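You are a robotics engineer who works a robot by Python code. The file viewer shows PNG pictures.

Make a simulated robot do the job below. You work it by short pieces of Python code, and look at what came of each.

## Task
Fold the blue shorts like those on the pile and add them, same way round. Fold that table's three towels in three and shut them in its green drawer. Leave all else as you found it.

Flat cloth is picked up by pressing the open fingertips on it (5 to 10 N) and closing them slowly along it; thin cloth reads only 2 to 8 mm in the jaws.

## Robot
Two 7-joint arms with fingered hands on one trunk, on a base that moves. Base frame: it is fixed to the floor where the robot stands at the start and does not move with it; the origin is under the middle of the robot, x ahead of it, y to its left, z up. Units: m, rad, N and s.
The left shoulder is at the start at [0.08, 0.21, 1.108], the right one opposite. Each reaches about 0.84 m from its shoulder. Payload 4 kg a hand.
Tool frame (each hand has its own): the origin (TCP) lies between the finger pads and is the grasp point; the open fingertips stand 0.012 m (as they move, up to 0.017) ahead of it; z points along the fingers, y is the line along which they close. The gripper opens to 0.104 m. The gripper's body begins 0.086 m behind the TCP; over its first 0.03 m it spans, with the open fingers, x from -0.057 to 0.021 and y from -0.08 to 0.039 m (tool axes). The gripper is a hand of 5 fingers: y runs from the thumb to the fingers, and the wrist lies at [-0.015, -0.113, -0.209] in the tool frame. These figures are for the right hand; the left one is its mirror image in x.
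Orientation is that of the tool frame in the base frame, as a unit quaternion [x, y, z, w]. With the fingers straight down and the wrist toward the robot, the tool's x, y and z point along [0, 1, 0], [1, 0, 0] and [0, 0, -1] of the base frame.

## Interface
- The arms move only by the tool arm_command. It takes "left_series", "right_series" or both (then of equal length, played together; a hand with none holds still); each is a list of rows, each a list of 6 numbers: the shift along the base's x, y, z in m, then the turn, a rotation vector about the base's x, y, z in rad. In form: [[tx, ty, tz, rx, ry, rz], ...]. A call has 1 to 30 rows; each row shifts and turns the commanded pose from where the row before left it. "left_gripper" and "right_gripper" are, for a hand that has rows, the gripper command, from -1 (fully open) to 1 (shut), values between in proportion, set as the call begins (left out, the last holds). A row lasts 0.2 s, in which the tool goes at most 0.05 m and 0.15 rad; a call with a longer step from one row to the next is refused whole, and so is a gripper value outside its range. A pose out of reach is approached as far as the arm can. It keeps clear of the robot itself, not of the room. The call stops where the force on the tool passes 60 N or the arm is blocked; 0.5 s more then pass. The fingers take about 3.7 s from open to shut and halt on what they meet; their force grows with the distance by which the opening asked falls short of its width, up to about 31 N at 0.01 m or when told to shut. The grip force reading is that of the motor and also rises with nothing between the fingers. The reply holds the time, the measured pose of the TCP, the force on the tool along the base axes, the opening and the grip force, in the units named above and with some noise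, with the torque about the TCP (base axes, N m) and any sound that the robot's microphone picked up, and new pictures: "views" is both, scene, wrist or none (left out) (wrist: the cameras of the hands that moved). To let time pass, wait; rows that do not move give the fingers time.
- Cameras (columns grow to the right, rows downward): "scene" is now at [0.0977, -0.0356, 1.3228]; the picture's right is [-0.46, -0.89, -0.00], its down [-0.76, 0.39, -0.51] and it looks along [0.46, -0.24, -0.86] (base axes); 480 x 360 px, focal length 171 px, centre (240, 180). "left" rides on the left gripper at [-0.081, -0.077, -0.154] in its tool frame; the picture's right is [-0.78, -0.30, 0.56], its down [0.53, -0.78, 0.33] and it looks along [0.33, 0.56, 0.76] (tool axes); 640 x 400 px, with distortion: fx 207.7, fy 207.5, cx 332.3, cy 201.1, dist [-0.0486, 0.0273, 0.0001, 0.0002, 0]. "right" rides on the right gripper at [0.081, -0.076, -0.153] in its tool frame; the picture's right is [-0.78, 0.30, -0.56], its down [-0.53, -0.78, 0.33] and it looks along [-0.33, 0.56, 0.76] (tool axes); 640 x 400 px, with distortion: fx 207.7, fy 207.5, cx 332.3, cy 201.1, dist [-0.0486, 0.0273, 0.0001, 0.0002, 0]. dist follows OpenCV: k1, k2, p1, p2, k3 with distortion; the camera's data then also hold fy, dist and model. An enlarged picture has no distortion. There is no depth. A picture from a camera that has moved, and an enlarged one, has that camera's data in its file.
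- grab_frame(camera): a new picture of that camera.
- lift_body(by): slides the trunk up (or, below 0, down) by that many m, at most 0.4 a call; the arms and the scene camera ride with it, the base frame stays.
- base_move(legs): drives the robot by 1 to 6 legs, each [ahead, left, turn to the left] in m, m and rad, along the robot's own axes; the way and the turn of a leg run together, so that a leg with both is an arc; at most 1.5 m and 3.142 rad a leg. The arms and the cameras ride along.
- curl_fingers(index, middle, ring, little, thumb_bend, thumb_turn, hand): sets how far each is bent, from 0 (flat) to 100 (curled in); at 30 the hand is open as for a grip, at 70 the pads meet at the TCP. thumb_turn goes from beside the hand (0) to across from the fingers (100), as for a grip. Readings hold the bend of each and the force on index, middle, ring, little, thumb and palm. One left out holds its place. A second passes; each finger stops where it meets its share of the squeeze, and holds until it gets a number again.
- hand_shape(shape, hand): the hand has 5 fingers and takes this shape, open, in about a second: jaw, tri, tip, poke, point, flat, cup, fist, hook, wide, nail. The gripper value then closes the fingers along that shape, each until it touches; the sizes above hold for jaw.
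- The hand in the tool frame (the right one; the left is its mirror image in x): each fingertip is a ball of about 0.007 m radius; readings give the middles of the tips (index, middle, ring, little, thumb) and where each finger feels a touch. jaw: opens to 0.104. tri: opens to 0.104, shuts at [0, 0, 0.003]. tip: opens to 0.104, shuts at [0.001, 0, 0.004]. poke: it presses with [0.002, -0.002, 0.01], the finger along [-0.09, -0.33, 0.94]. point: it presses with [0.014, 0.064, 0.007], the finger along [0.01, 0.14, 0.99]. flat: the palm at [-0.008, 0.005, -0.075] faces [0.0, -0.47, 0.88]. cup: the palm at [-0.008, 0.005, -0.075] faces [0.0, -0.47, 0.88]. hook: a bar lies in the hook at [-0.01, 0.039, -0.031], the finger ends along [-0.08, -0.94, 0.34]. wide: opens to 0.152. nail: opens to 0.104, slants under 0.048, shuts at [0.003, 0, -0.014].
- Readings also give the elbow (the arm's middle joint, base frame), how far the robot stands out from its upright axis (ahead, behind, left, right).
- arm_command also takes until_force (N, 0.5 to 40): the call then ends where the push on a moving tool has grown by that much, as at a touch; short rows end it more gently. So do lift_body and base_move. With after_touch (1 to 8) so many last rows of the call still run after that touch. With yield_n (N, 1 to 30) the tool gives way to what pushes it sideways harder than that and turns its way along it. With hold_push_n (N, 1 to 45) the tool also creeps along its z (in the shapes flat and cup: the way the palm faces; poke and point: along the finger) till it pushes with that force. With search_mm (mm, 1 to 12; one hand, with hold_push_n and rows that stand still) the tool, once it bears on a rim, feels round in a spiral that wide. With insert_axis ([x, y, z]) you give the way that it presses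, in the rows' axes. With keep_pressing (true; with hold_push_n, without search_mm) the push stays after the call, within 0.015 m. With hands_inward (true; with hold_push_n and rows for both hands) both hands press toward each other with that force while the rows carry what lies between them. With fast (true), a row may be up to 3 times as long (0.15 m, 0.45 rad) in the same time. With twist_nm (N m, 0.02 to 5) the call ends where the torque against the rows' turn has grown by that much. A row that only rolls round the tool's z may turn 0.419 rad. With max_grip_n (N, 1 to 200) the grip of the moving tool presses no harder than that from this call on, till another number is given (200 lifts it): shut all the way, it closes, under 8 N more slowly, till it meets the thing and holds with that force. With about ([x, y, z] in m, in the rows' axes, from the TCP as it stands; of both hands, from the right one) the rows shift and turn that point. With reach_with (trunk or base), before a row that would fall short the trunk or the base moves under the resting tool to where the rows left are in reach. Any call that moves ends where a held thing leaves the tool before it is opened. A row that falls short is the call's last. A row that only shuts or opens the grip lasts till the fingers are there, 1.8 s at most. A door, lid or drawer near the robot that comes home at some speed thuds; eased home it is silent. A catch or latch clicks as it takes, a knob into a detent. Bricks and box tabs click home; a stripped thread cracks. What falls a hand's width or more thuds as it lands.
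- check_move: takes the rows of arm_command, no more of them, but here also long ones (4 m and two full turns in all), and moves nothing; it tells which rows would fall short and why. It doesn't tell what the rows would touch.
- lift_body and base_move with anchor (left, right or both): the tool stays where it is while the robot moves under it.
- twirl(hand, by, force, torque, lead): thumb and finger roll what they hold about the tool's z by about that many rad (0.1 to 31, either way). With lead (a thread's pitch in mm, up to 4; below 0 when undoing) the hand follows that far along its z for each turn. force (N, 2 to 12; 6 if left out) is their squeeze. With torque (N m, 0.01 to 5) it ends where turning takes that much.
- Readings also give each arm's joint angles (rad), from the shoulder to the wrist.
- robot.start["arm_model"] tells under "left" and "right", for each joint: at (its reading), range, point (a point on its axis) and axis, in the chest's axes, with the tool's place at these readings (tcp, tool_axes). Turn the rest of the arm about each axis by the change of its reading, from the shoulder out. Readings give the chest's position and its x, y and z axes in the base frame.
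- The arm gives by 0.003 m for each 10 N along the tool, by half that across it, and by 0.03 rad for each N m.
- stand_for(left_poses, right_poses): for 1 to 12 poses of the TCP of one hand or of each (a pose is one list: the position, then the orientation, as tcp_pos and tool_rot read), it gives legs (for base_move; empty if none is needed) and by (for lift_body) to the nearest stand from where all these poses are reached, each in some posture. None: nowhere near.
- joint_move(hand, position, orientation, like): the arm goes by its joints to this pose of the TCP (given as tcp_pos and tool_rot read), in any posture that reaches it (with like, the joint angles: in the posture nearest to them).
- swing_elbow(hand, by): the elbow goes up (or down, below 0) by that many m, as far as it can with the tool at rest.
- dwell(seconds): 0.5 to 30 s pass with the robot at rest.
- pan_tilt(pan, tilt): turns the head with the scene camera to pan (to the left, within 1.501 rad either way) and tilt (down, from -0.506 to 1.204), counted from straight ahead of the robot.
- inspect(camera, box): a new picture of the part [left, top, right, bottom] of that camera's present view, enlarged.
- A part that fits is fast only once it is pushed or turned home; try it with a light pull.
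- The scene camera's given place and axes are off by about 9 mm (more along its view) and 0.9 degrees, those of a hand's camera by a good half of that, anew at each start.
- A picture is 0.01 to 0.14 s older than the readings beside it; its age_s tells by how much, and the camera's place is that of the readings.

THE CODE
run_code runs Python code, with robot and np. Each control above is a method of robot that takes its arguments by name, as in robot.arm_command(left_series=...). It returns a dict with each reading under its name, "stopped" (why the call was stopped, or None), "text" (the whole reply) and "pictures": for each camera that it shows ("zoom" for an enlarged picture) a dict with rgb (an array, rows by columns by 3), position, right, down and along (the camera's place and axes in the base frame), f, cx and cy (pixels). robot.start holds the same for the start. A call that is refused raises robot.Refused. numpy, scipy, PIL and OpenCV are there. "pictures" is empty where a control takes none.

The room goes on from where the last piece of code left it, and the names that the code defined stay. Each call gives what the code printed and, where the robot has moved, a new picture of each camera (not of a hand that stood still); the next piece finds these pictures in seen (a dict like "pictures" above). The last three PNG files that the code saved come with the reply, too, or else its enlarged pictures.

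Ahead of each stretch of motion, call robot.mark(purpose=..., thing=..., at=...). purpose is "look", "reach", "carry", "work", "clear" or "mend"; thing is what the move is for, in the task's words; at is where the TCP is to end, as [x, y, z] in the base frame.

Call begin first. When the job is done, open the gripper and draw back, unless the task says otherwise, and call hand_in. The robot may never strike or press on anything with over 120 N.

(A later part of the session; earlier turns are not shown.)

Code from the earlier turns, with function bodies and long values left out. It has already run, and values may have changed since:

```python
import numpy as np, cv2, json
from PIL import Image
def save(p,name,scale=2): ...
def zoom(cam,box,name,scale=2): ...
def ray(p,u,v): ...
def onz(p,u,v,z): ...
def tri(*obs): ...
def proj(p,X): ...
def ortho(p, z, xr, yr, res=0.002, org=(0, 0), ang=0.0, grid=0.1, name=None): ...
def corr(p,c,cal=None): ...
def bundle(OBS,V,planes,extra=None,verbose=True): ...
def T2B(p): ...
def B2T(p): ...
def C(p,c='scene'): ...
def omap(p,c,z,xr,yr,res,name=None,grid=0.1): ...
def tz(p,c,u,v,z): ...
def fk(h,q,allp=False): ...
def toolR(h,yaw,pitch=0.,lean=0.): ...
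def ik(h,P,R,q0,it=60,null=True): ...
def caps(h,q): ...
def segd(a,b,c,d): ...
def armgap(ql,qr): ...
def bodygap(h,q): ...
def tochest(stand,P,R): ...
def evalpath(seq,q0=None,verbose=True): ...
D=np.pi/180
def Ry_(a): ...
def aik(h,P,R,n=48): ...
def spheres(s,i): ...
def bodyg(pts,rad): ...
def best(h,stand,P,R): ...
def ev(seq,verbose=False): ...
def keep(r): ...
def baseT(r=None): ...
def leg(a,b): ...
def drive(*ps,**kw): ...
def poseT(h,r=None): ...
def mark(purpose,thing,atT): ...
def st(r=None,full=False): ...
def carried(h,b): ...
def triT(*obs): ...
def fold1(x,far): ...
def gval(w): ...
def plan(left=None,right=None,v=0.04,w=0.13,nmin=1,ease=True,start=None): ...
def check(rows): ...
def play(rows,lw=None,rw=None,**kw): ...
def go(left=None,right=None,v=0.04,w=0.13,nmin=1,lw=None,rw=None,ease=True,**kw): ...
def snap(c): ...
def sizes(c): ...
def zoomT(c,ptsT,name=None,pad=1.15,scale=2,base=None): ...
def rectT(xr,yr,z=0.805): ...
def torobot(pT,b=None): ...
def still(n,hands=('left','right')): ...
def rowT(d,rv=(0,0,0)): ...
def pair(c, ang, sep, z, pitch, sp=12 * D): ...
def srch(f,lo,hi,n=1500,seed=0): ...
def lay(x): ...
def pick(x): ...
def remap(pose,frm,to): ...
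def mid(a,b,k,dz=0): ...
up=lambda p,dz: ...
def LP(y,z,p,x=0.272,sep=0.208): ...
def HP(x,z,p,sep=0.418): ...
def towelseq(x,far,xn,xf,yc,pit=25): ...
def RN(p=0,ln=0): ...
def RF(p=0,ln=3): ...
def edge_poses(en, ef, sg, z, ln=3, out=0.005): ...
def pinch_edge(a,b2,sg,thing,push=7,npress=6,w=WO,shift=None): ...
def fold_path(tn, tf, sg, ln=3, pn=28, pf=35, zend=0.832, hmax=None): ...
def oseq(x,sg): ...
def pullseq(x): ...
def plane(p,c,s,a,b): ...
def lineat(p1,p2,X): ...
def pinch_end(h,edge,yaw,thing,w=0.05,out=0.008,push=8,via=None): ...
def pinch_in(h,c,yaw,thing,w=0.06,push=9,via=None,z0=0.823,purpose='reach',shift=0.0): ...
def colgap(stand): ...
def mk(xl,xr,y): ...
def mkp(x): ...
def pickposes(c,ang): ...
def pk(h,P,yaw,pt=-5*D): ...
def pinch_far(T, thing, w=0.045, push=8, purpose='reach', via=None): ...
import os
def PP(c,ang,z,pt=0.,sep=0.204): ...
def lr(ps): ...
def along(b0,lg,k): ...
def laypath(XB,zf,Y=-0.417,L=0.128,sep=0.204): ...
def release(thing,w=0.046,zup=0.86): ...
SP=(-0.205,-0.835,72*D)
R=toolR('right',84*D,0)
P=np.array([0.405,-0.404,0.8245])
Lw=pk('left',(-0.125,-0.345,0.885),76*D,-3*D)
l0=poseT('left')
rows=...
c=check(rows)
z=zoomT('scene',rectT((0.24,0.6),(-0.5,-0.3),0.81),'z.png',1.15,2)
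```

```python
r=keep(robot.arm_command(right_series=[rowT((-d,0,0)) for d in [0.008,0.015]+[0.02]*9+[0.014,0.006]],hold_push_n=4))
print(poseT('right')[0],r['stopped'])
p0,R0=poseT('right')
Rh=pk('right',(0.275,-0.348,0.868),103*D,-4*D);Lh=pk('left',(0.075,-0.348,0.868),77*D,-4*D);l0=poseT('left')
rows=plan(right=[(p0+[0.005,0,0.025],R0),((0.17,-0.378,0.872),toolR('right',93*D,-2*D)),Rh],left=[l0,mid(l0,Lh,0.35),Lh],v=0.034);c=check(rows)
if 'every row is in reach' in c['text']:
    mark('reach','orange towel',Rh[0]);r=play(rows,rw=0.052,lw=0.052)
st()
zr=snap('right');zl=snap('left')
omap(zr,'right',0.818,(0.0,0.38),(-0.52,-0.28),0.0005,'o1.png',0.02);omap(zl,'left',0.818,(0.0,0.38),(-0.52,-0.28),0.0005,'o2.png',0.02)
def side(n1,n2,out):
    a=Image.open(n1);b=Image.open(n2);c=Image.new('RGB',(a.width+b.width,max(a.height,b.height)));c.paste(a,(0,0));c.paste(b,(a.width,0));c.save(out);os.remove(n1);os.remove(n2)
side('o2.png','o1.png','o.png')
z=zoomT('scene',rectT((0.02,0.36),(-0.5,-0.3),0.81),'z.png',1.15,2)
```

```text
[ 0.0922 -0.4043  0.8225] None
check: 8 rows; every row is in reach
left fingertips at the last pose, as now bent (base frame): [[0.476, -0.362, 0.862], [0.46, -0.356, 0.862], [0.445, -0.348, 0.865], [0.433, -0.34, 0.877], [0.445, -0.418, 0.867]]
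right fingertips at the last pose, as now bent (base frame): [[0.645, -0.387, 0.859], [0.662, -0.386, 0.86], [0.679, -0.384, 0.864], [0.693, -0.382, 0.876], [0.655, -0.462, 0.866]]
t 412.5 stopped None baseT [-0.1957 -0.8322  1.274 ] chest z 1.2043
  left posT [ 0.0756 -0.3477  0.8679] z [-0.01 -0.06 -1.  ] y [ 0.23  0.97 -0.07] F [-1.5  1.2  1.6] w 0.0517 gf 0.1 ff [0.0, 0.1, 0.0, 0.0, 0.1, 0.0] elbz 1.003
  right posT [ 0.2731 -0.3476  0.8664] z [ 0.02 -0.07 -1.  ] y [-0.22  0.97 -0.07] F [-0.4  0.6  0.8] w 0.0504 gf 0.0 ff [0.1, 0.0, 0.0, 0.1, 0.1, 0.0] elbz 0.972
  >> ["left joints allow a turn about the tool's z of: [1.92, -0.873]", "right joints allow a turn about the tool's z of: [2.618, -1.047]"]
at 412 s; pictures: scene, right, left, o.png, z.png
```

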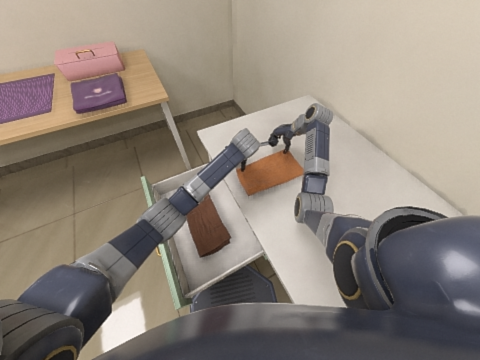

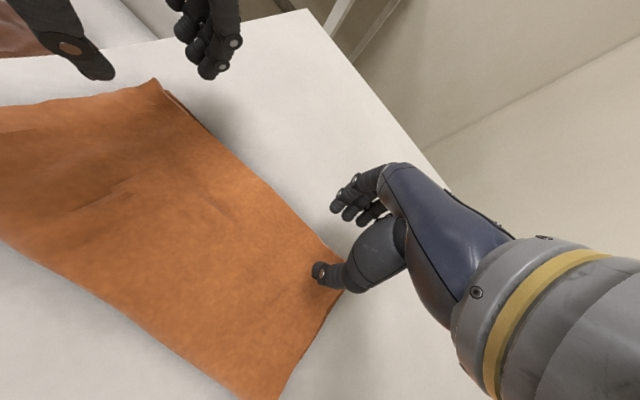

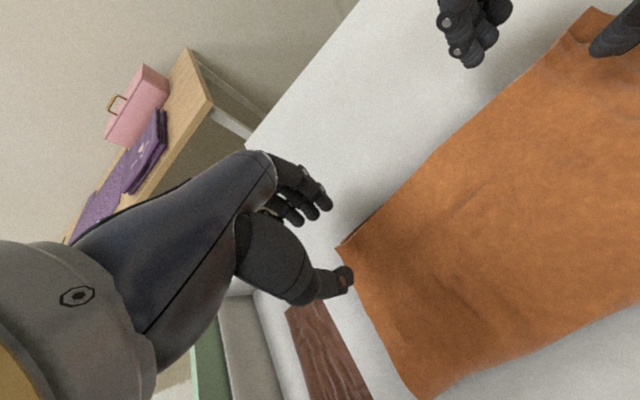

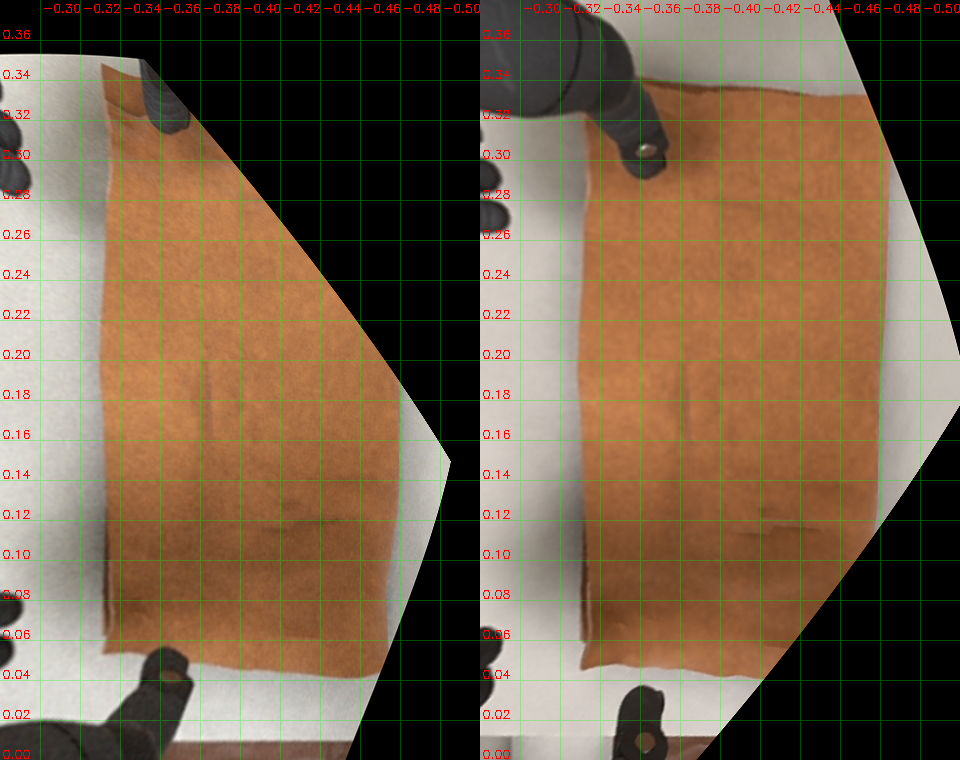

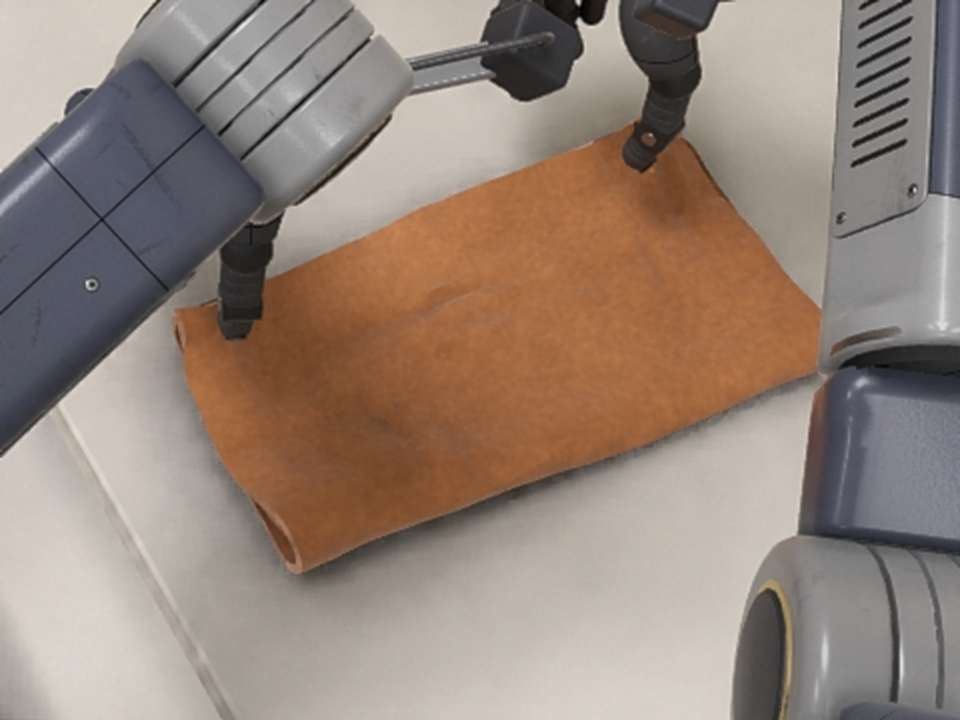

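```python
T={'left':pk('left',(0.092,-0.346,0.8255),77*D,-6*D),'right':pk('right',(0.294,-0.352,0.8255),103*D,-6*D)}
r=pinch_far(T,'orange towel',w=0.052)
st(full=True)
zl=zoom('left',[270,160,410,300],'zl.png',1.3)
zr=zoom('right',[255,160,395,300],'zr.png',1.3)
z=zoomT('scene',rectT((0.02,0.36),(-0.5,-0.3),0.81),'z.png',1.15,2)
```

```text
pressed [('left', array([ 0.0922, -0.347 ,  0.8152]), [0.5, 2.0, 7.4], [0.1, 0.0, 0.1, 0.0, 0.1, 0.0]), ('right', array([ 0.2944, -0.3531,  0.8156]), [-0.2, 2.4, 6.7], [0.7, 0.0, 0.0, 0.0, 0.0, 0.0])]
t 419.1 stopped None baseT [-0.1957 -0.8322  1.274 ] chest z 1.2043
  left posT [ 0.0882 -0.3692  0.8173] z [-0.02 -0.1  -0.99] y [ 0.23  0.97 -0.1 ] F [2.2 1.3 8.3] w 0.0021 gf 30.9 ff [0.0, 0.0, 0.0, 0.0, 0.0, 0.0] elbz 0.9951
     q [-0.473, 0.852, -0.66, 0.932, 0.007, -1.382, 1.08] bend [69.0, 71.0, 71.0, 72.0, 66.0, 100.0] tips [[-0.005, 0.0082, 0.004], [0.0089, 0.0049, 0.0042], [0.0279, 0.0018, 0.0009], [0.043, 0.0038, -0.0121], [-0.0002, -0.0109, 0.0016]]
  right posT [ 0.2977 -0.3753  0.8169] z [ 0.02 -0.1  -0.99] y [-0.23  0.97 -0.1 ] F [-4.   1.4  8.9] w 0.0 gf 30.6 ff [0.1, 0.0, 0.0, 0.0, 0.1, 0.0] elbz 0.963
     q [0.435, 0.703, -0.028, 1.052, 0.452, -1.428, -0.925] bend [68.0, 71.0, 71.0, 72.0, 63.0, 100.0] tips [[0.0075, 0.0042, 0.0049], [-0.0099, 0.003, 0.0041], [-0.0278, -0.0007, 0.0018], [-0.0416, 0.0025, -0.0136], [0.001, -0.0165, 0.0033]]
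  >> ["left joints allow a turn about the tool's z of: [1.92, -0.698]", "right joints allow a turn about the tool's z of: [2.618, -0.873]"]
at 419 s; pictures: scene, right, left, zl.png, zr.png, z.png
```

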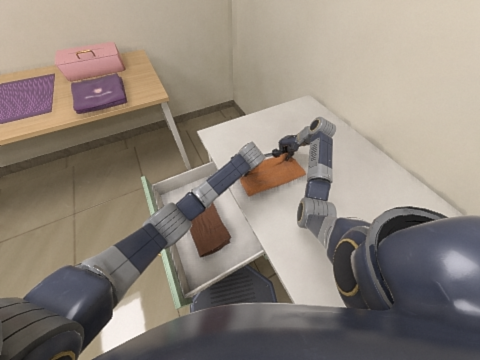

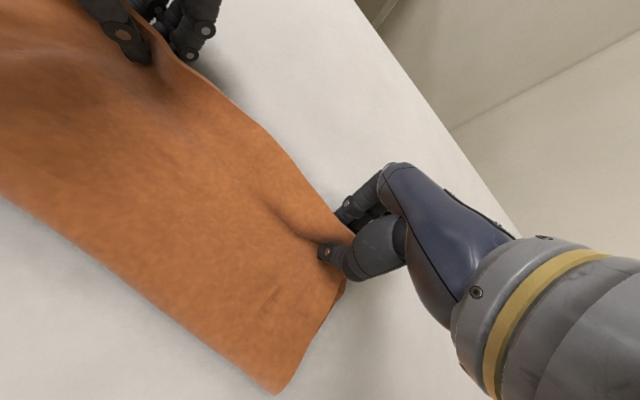

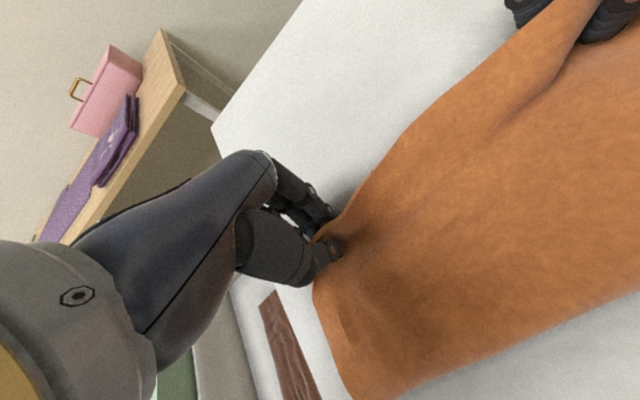

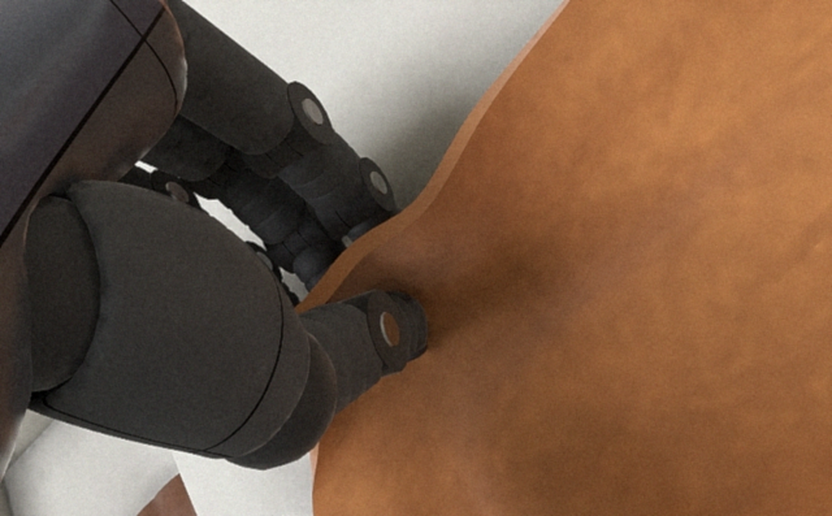

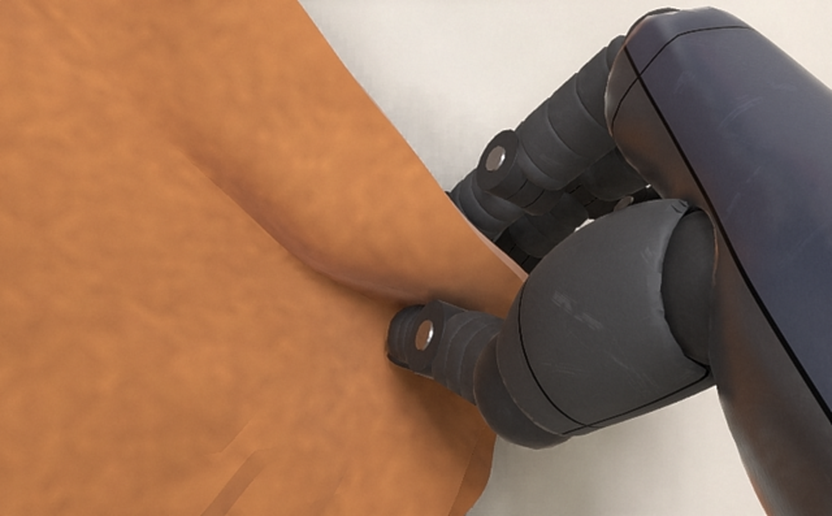

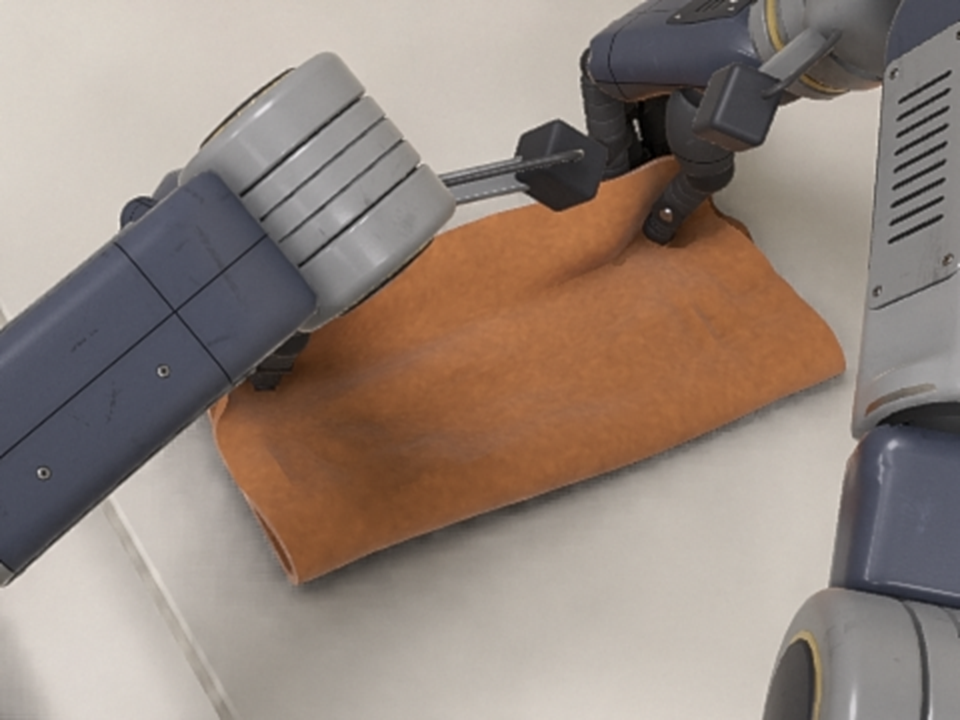

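```python
print(np.linalg.norm(poseT('left')[0]-poseT('right')[0]))
a,b=PP((0.19,-0.385),89*D,0.895,0,0.208)
mark('carry','orange towel',a[0])
r=go(left=[a],right=[b],v=0.017)
st()
z=zoomT('scene',rectT((0.02,0.36),(-0.5,-0.3),0.84),'z.png',1.15,2)
```

```text
0.20955536261332
t 421.1 stopped None baseT [-0.1957 -0.8322  1.274 ] chest z 1.2042
  left posT [ 0.0848 -0.3835  0.8895] z [-0.   -0.01 -1.  ] y [ 0.24  0.97 -0.01] F [3.1 2.3 0.4] w 0.0 gf 31.6 ff [0.0, 0.1, 0.0, 0.0, 0.1, 0.0] elbz 0.997
  right posT [ 0.2944 -0.3863  0.8903] z [-0. -0. -1.] y [-0.21  0.98 -0.  ] F [-4.6  2.3 -1.4] w 0.0 gf 31.3 ff [0.0, 0.0, 0.1, 0.0, 0.0, 0.0] elbz 0.961
  >> ["left joints allow a turn about the tool's z of: [2.269, -1.047]", "right joints allow a turn about the tool's z of: [3.142, -1.396]"]
at 421 s; pictures: scene, right, left, z.png
```

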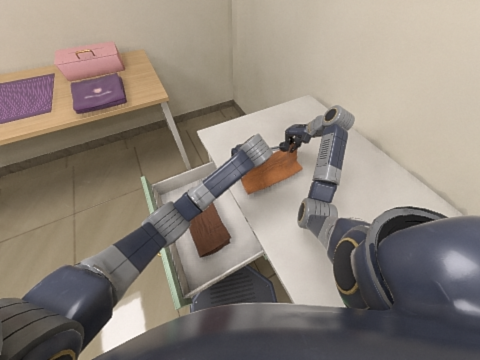

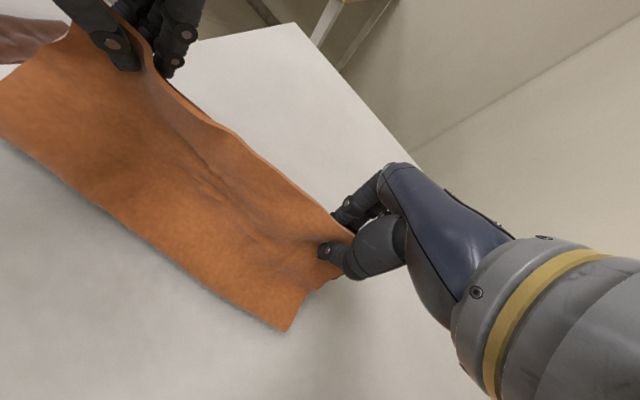

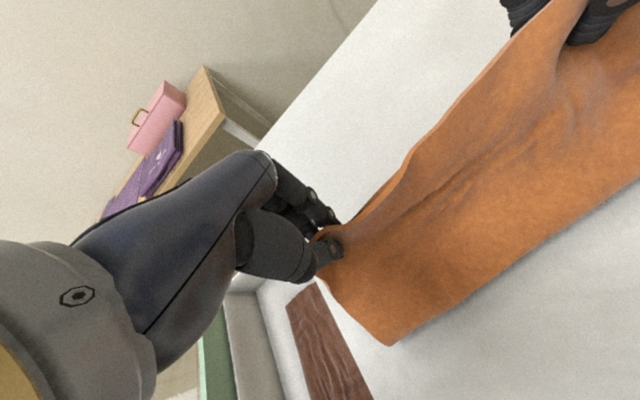

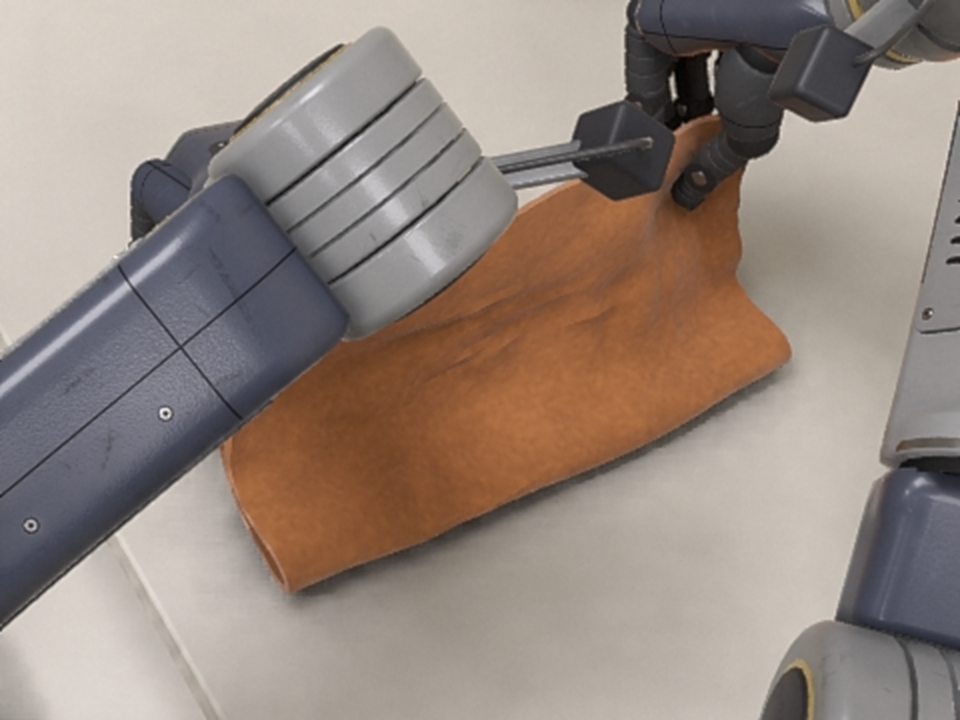

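```python
b0=baseT();SQ=(-0.60,-0.55,15*D)
E=[remap(p,SQ,b0) for p in PP((-0.165,-0.425),12*D,0.955,15*D)]
ps=[PP((0.18,-0.395),89*D,0.94,5*D,0.205),PP((0.10,-0.395),84*D,0.962,12*D),E]
rows=plan(**lr(ps),v=0.026,w=0.08);c=check(rows)
if 'every row is in reach' in c['text']:
    mark('carry','orange towel',E[0][0]);r=play(rows)
st()
z=zoomT('scene',rectT((-0.22,0.1),(-0.5,-0.3),0.89),'z.png',1.2,2)
```

```text
check: 14 rows; every row is in reach
left fingertips at the last pose, as now bent (base frame): [[0.226, -0.359, 0.952], [0.209, -0.347, 0.952], [0.196, -0.341, 0.956], [0.185, -0.333, 0.97], [0.209, -0.368, 0.95]]
right fingertips at the last pose, as now bent (base frame): [[0.39, -0.457, 0.952], [0.406, -0.464, 0.953], [0.421, -0.472, 0.957], [0.433, -0.478, 0.972], [0.39, -0.478, 0.949]]
t 425.3 stopped None baseT [-0.1957 -0.8322  1.274 ] chest z 1.2042
  left posT [-0.1678 -0.3618  0.9549] z [ 0.09  0.25 -0.97] y [0.53 0.81 0.25] F [0.1 1.3 1.9] w 0.0 gf 31.4 ff [0.1, 0.1, 0.0, 0.0, 0.0, 0.0] elbz 0.909
  right posT [ 0.0259 -0.4319  0.9561] z [ 0.09  0.25 -0.97] y [0.11 0.96 0.26] F [-1.2  1.4  0.6] w 0.0 gf 31.2 ff [0.1, 0.1, 0.1, 0.1, 0.0, 0.1] elbz 0.905
  >> ["left joints allow a turn about the tool's z of: [4.014, -1.047]", "right joints allow a turn about the tool's z of: [3.665, -4.189]"]
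at 427 s; pictures: scene, right, left, z.png
```

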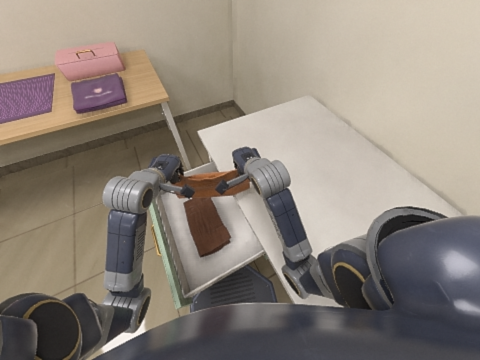

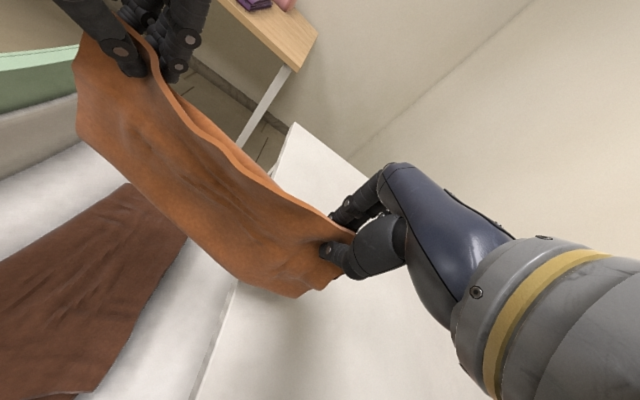

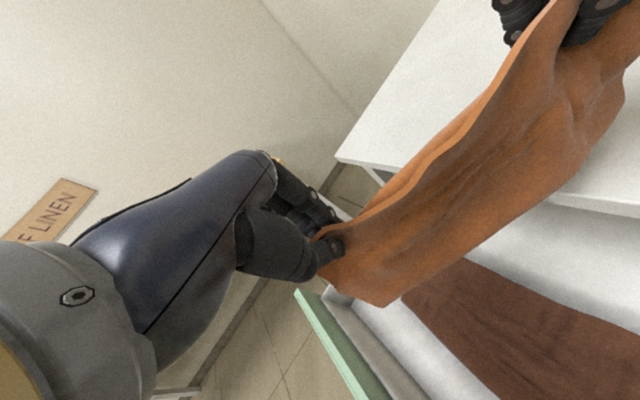

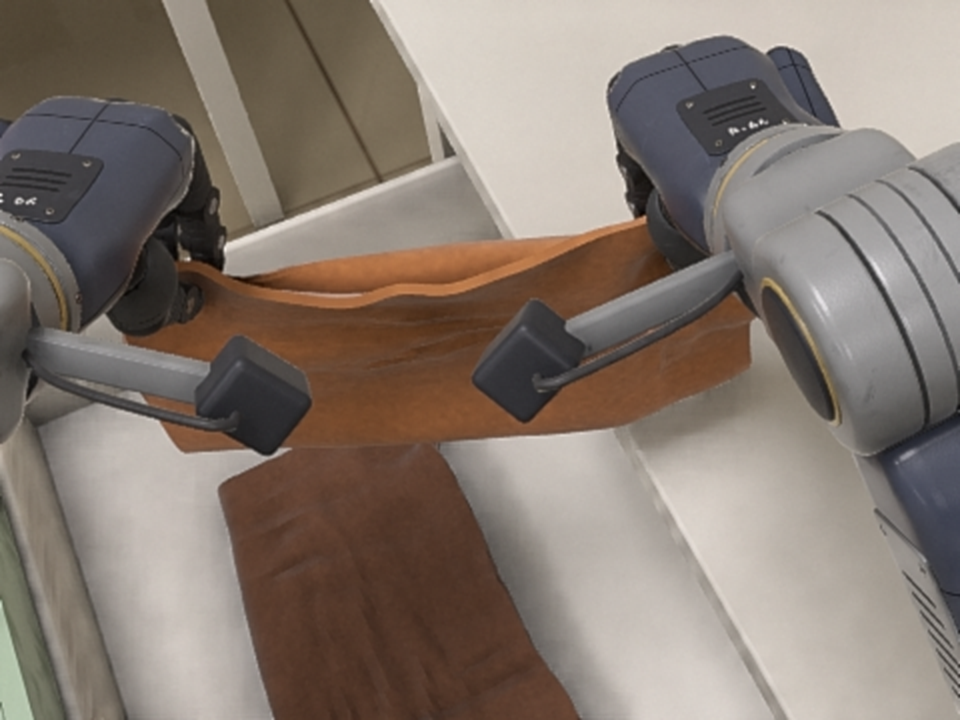

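```python
mark('carry','orange towel',carried('left',SQ))
drive(SQ)
st()
pr=snap('right');pl=snap('left');zs=zoomT('scene',rectT((-0.25,-0.1),(-0.6,-0.25),0.86),'z.png',1.2,2)
```

```text
legs [[-0.099  0.505 -1.012]] -> [-0.5984 -0.5475  0.235 ] stopped None
t 430.2 stopped None baseT [-0.5984 -0.5475  0.235 ] chest z 1.2042
  left posT [-0.175  -0.3378  0.9548] z [ 0.26  0.05 -0.96] y [ 0.97 -0.05  0.25] F [0.5 1.3 0.5] w 0.0 gf 30.9 ff [0.0, 0.0, 0.0, 0.1, 0.0, 0.0] elbz 0.909
  right posT [-0.1379 -0.5406  0.9559] z [ 0.26  0.05 -0.97] y [0.88 0.39 0.26] F [ 0.   3.4 -0.5] w 0.0 gf 30.5 ff [0.0, 0.0, 0.0, 0.1, 0.1, 0.0] elbz 0.905
  >> ['cut short: leg 1']
at 430 s; pictures: scene, right, left, z.png
```

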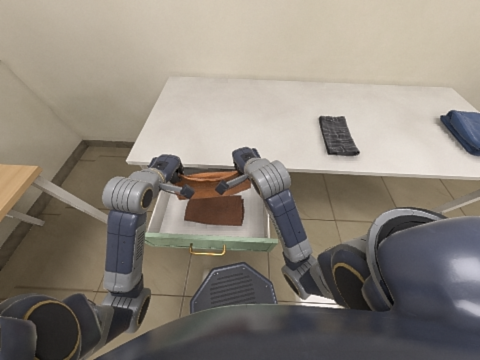

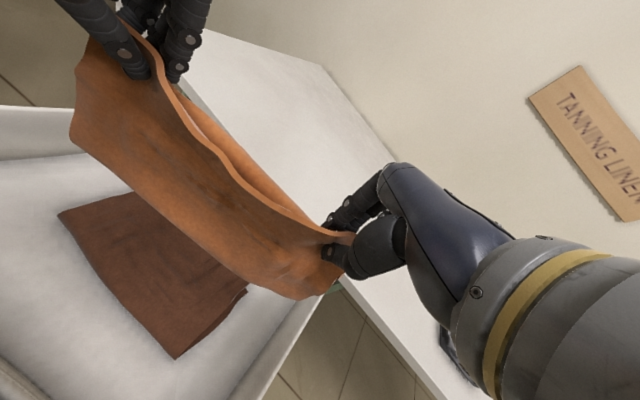

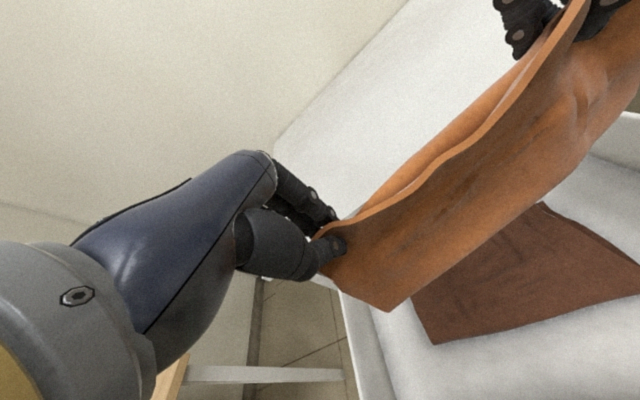

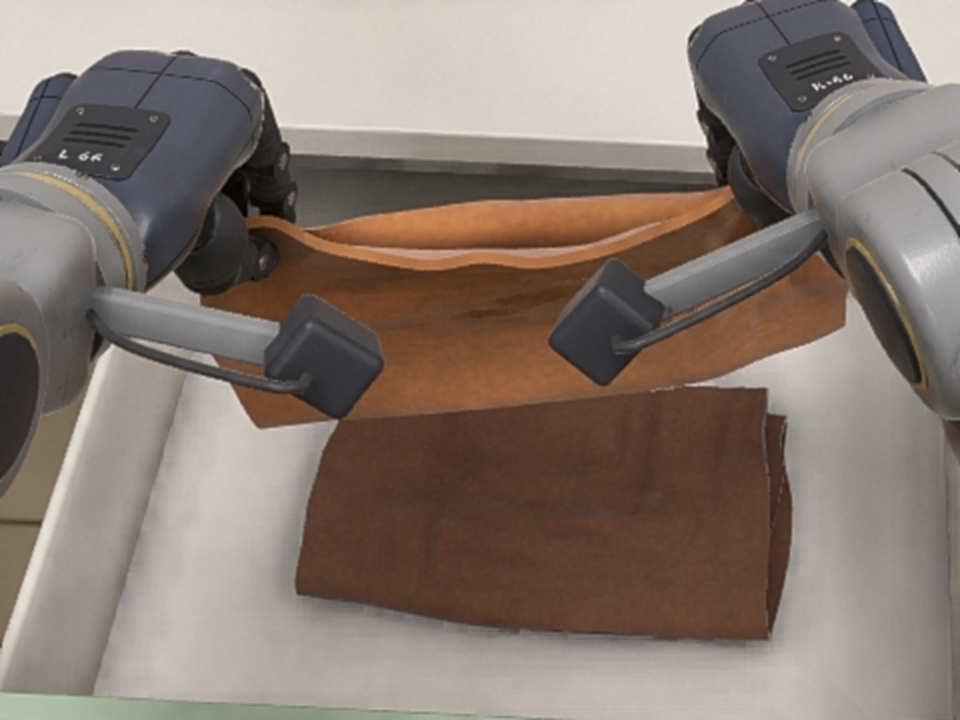

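```python
print(triT((zs,'scene',2,260,428),(pr,'right',1,72,137),(pl,'left',1,388,313)))
print(triT((zs,'scene',2,845,325),(pr,'right',1,297,300)))
print('brown corners',triT((zs,'scene',2,296,592),(pr,'right',1,57,215),(pl,'left',1,433,344)),triT((zs,'scene',2,768,638),(pr,'right',1,175,359)),triT((zs,'scene',2,766,389),(pl,'left',1,541,202)))
```

```text
(array([-0.2104, -0.3134,  0.846 ]), array([0.0021, 0.0024, 0.0012]))
(array([-0.1456, -0.5829,  0.8507]), array([0.0006, 0.0006]))
brown corners (array([-0.2143, -0.2753,  0.627 ]), array([0.0013, 0.0013, 0.0025])) (array([-0.2288, -0.5551,  0.6254]), array([0.0004, 0.0004])) (array([-0.1029, -0.5459,  0.6835]), array([0.0066, 0.0066]))
at 430 s; pictures: none, as the robot has not moved
```

```python
ps=laypath(-0.202,0.63,Y=-0.413,L=0.11)
rows=plan(**lr(ps),v=0.019,w=0.08);c=check(rows)
if 'every row is in reach' in c['text']:
    mark('carry','orange towel',ps[-1][0][0]);r=play(rows)
st()
z=zoomT('scene',rectT((-0.28,0.0),(-0.6,-0.24),0.64),'z.png',1.2,2)
```

```text
check: 21 rows; every row is in reach
left fingertips at the last pose, as now bent (base frame): [[0.298, -0.332, 0.652], [0.302, -0.313, 0.651], [0.305, -0.297, 0.656], [0.312, -0.284, 0.668], [0.283, -0.322, 0.654]]
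right fingertips at the last pose, as now bent (base frame): [[0.261, -0.516, 0.652], [0.262, -0.534, 0.651], [0.259, -0.551, 0.656], [0.261, -0.565, 0.67], [0.243, -0.527, 0.654]]
t 435.0 stopped None baseT [-0.5986 -0.5473  0.235 ] chest z 1.2041
  left posT [-0.0991 -0.31    0.6565] z [ 0.01 -0.   -1.  ] y [ 0.97 -0.23  0.01] F [ 1.4 -0.2  2.2] w 0.0 gf 32.0 ff [0.0, 0.1, 0.0, 0.1, 0.1, 0.0] elbz 0.918
  right posT [-0.0992 -0.5142  0.6567] z [ 0.  0. -1.] y [0.98 0.22 0.  ] F [0.5 2.6 0.9] w 0.0 gf 30.8 ff [0.0, 0.0, 0.0, 0.0, 0.0, 0.0] elbz 0.904
  >> ["left joints allow a turn about the tool's z of: [1.222, -1.92]", "right joints allow a turn about the tool's z of: [1.745, -2.094]"]
at 436 s; pictures: scene, right, left, z.png
```

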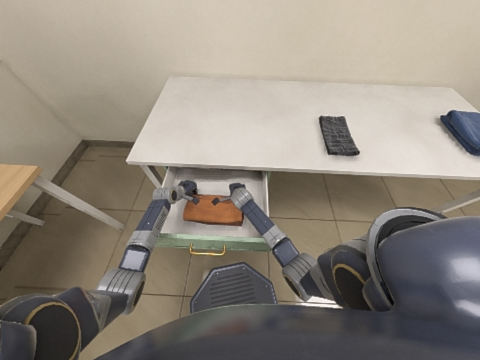

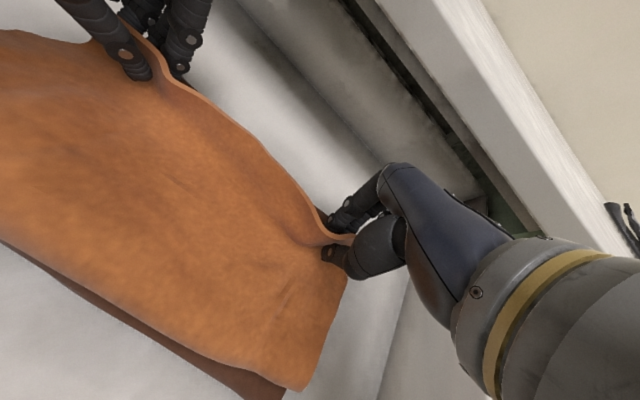

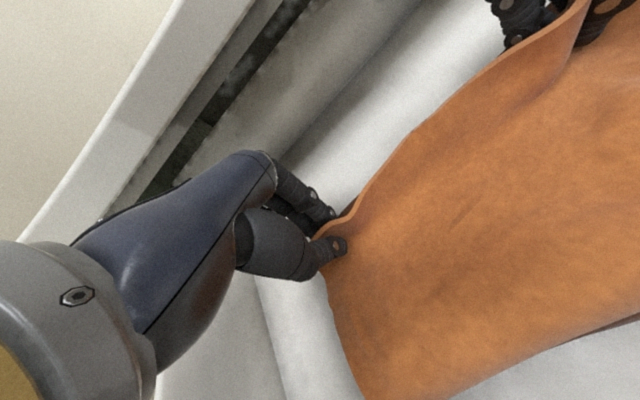

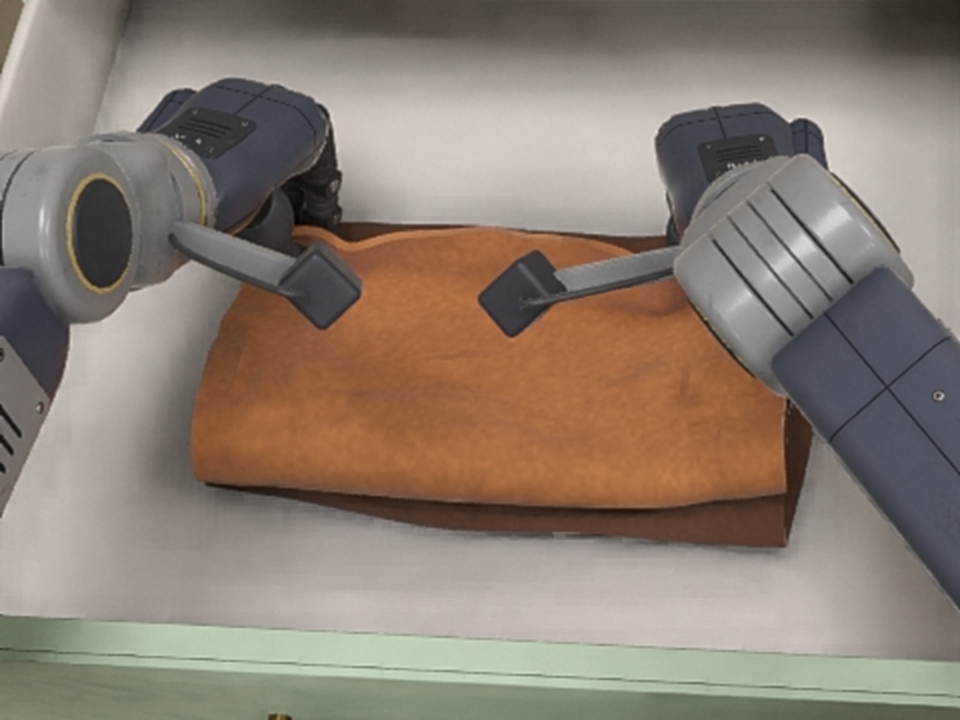

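```python
r=release('orange towel',w=0.052,zup=0.895)
st()
z=zoomT('scene',rectT((-0.28,0.0),(-0.6,-0.24),0.64),'z.png',1.2,2)
omap(z,'scene',0.64,(-0.3,0.0),(-0.62,-0.22),0.0005,'o.png',0.05)
zd=zoomT('scene',rectT((0.05,0.4),(-1.15,-0.93),0.81),None,1.2,2)
omap(zd,'scene',0.812,(0.03,0.42),(-1.17,-0.92),0.0005,'od.png',0.05)
```

```text
t 442.2 stopped None baseT [-0.5986 -0.5473  0.235 ] chest z 1.204
  left posT [-0.1733 -0.3247  0.8953] z [ 0.2   0.03 -0.98] y [ 0.98 -0.05  0.2 ] F [ 2.2  2.2 -0.3] w 0.0525 gf 0.0 ff [0.0, 0.0, 0.1, 0.1, 0.0, 0.0] elbz 0.904
  right posT [-0.1373 -0.5254  0.8946] z [ 0.21  0.03 -0.98] y [0.9  0.39 0.2 ] F [ 1.3  0.2 -0.4] w 0.0525 gf 0.1 ff [0.0, 0.0, 0.0, 0.0, 0.1, 0.1] elbz 0.904
  >> ["left joints allow a turn about the tool's z of: [4.014, -1.396]", "right joints allow a turn about the tool's z of: [1.222, -4.189]"]
at 442 s; pictures: scene, right, left, z.png, o.png, od.png
```

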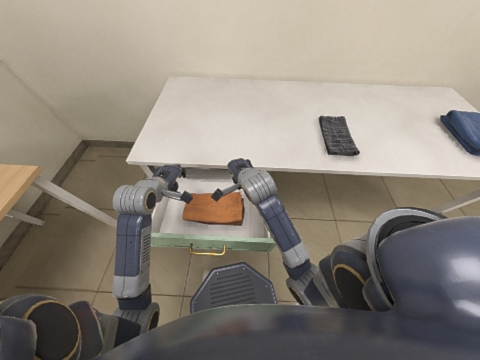

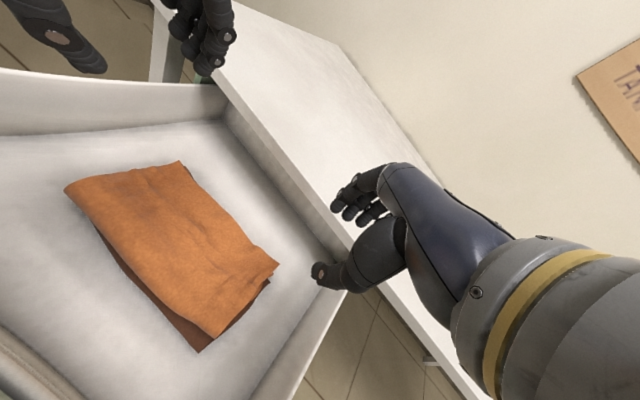

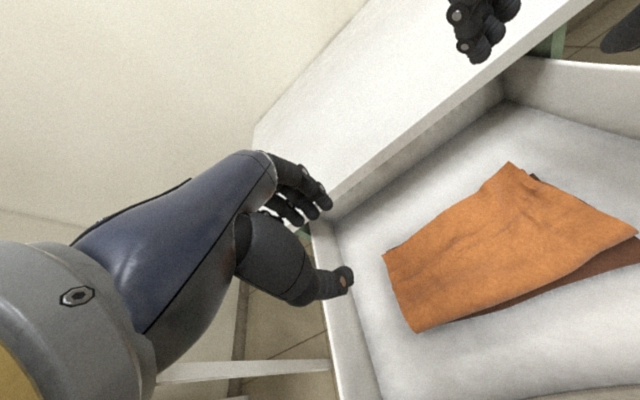

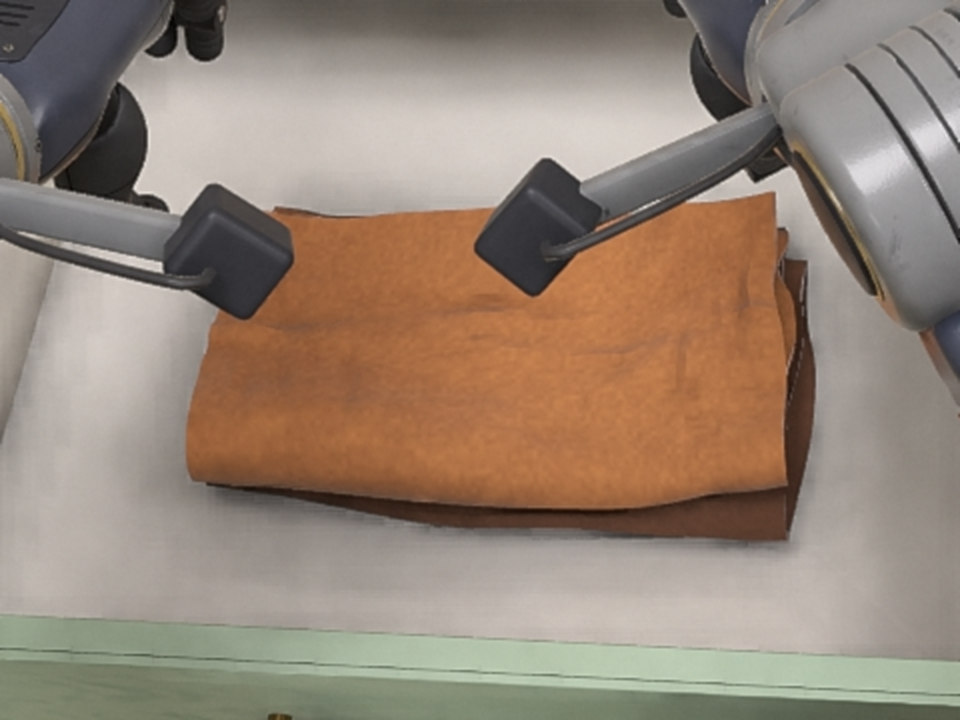

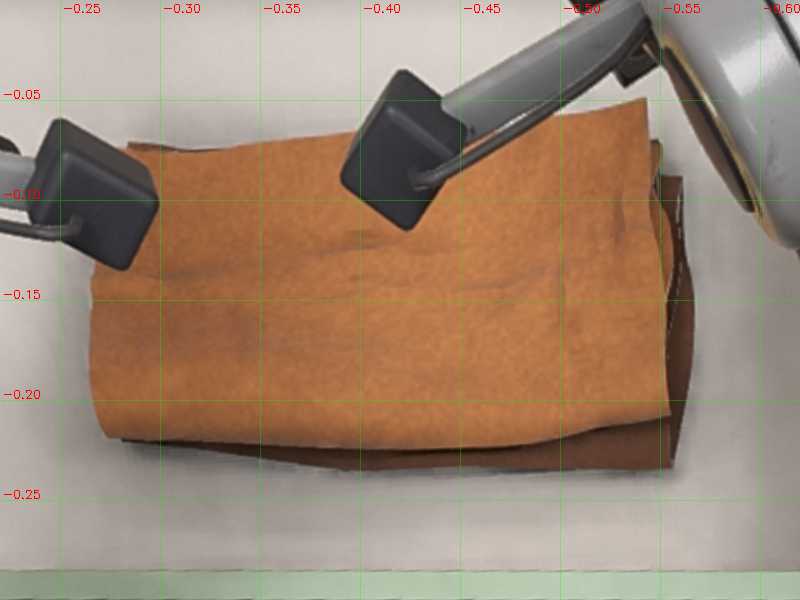

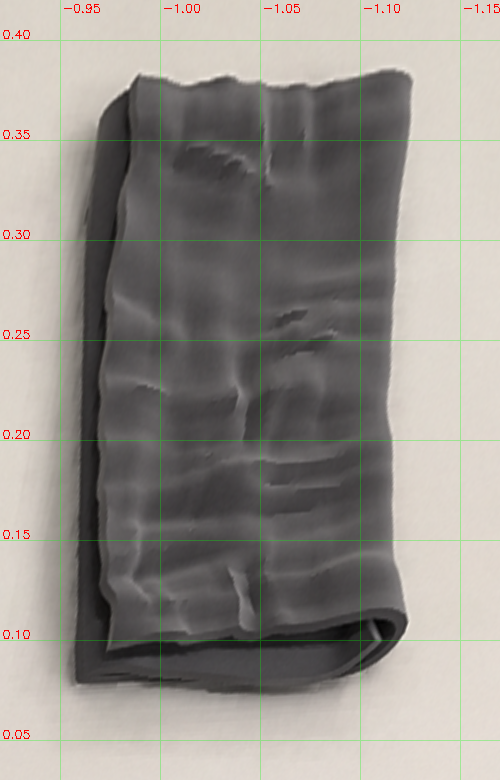

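```python
SD=(-0.185,-1.46,70*D);b0=baseT();lg=leg(b0,np.array(SD));print(lg)
for k in np.linspace(0,1,7):
    s=along(b0,lg,k);print(np.round(s,3),round(colgap(s),3),np.round(carried('left',s),2),np.round(carried('right',s),2))
T={'left':pk('left',(0.125,-0.975,0.82),77*D,-5*D),'right':pk('right',(0.327,-0.982,0.82),102*D,-5*D)}
ev([((*SD,1.204),T['left'],T['right']),((*SD,1.204),up(T['left'],0.08),up(T['right'],0.08))],True)
```

```text
[-0.3114154267070628, -0.9963511577964868, 0.9867304763960306]
[-0.599 -0.547  0.235] 0.28 [-0.17 -0.32  0.9 ] [-0.14 -0.53  0.89]
[-0.596 -0.721  0.399] 0.295 [-0.21 -0.43  0.9 ] [-0.14 -0.62  0.89]
[-0.565 -0.892  0.564] 0.348 [-0.23 -0.54  0.9 ] [-0.14 -0.72  0.89]
[-0.507 -1.056  0.728] 0.432 [-0.24 -0.66  0.9 ] [-0.11 -0.82  0.89]
[-0.422 -1.208  0.893] 0.404 [-0.22 -0.77  0.9 ] [-0.07 -0.91  0.89]
[-0.314 -1.344  1.057] 0.275 [-0.19 -0.88  0.9 ] [-0.02 -0.99  0.89]
[-0.185 -1.46   1.222] 0.126 [-0.14 -0.98  0.9 ] [ 0.05 -1.06  0.89]
d0.537 m0.68 ph0.4 ez1.00 bg0.04 [-0.5  0.9 -0.5  0.8 -0.1 -1.3  1. ] | d0.530 m0.76 ph0.4 ez1.00 bg0.10 [ 0.6  0.9 -0.5  0.9  0.8 -1.2 -0.8] gap 0.021
d0.518 m0.49 ph0.4 ez1.02 bg0.04 [-0.5  1.  -0.5  0.9 -0.1 -1.5  1. ] | d0.511 m0.58 ph0.4 ez1.02 bg0.10 [ 0.6  1.  -0.5  1.   0.8 -1.4 -0.7] gap 0.021
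at 442 s; pictures: none, as the robot has not moved
```

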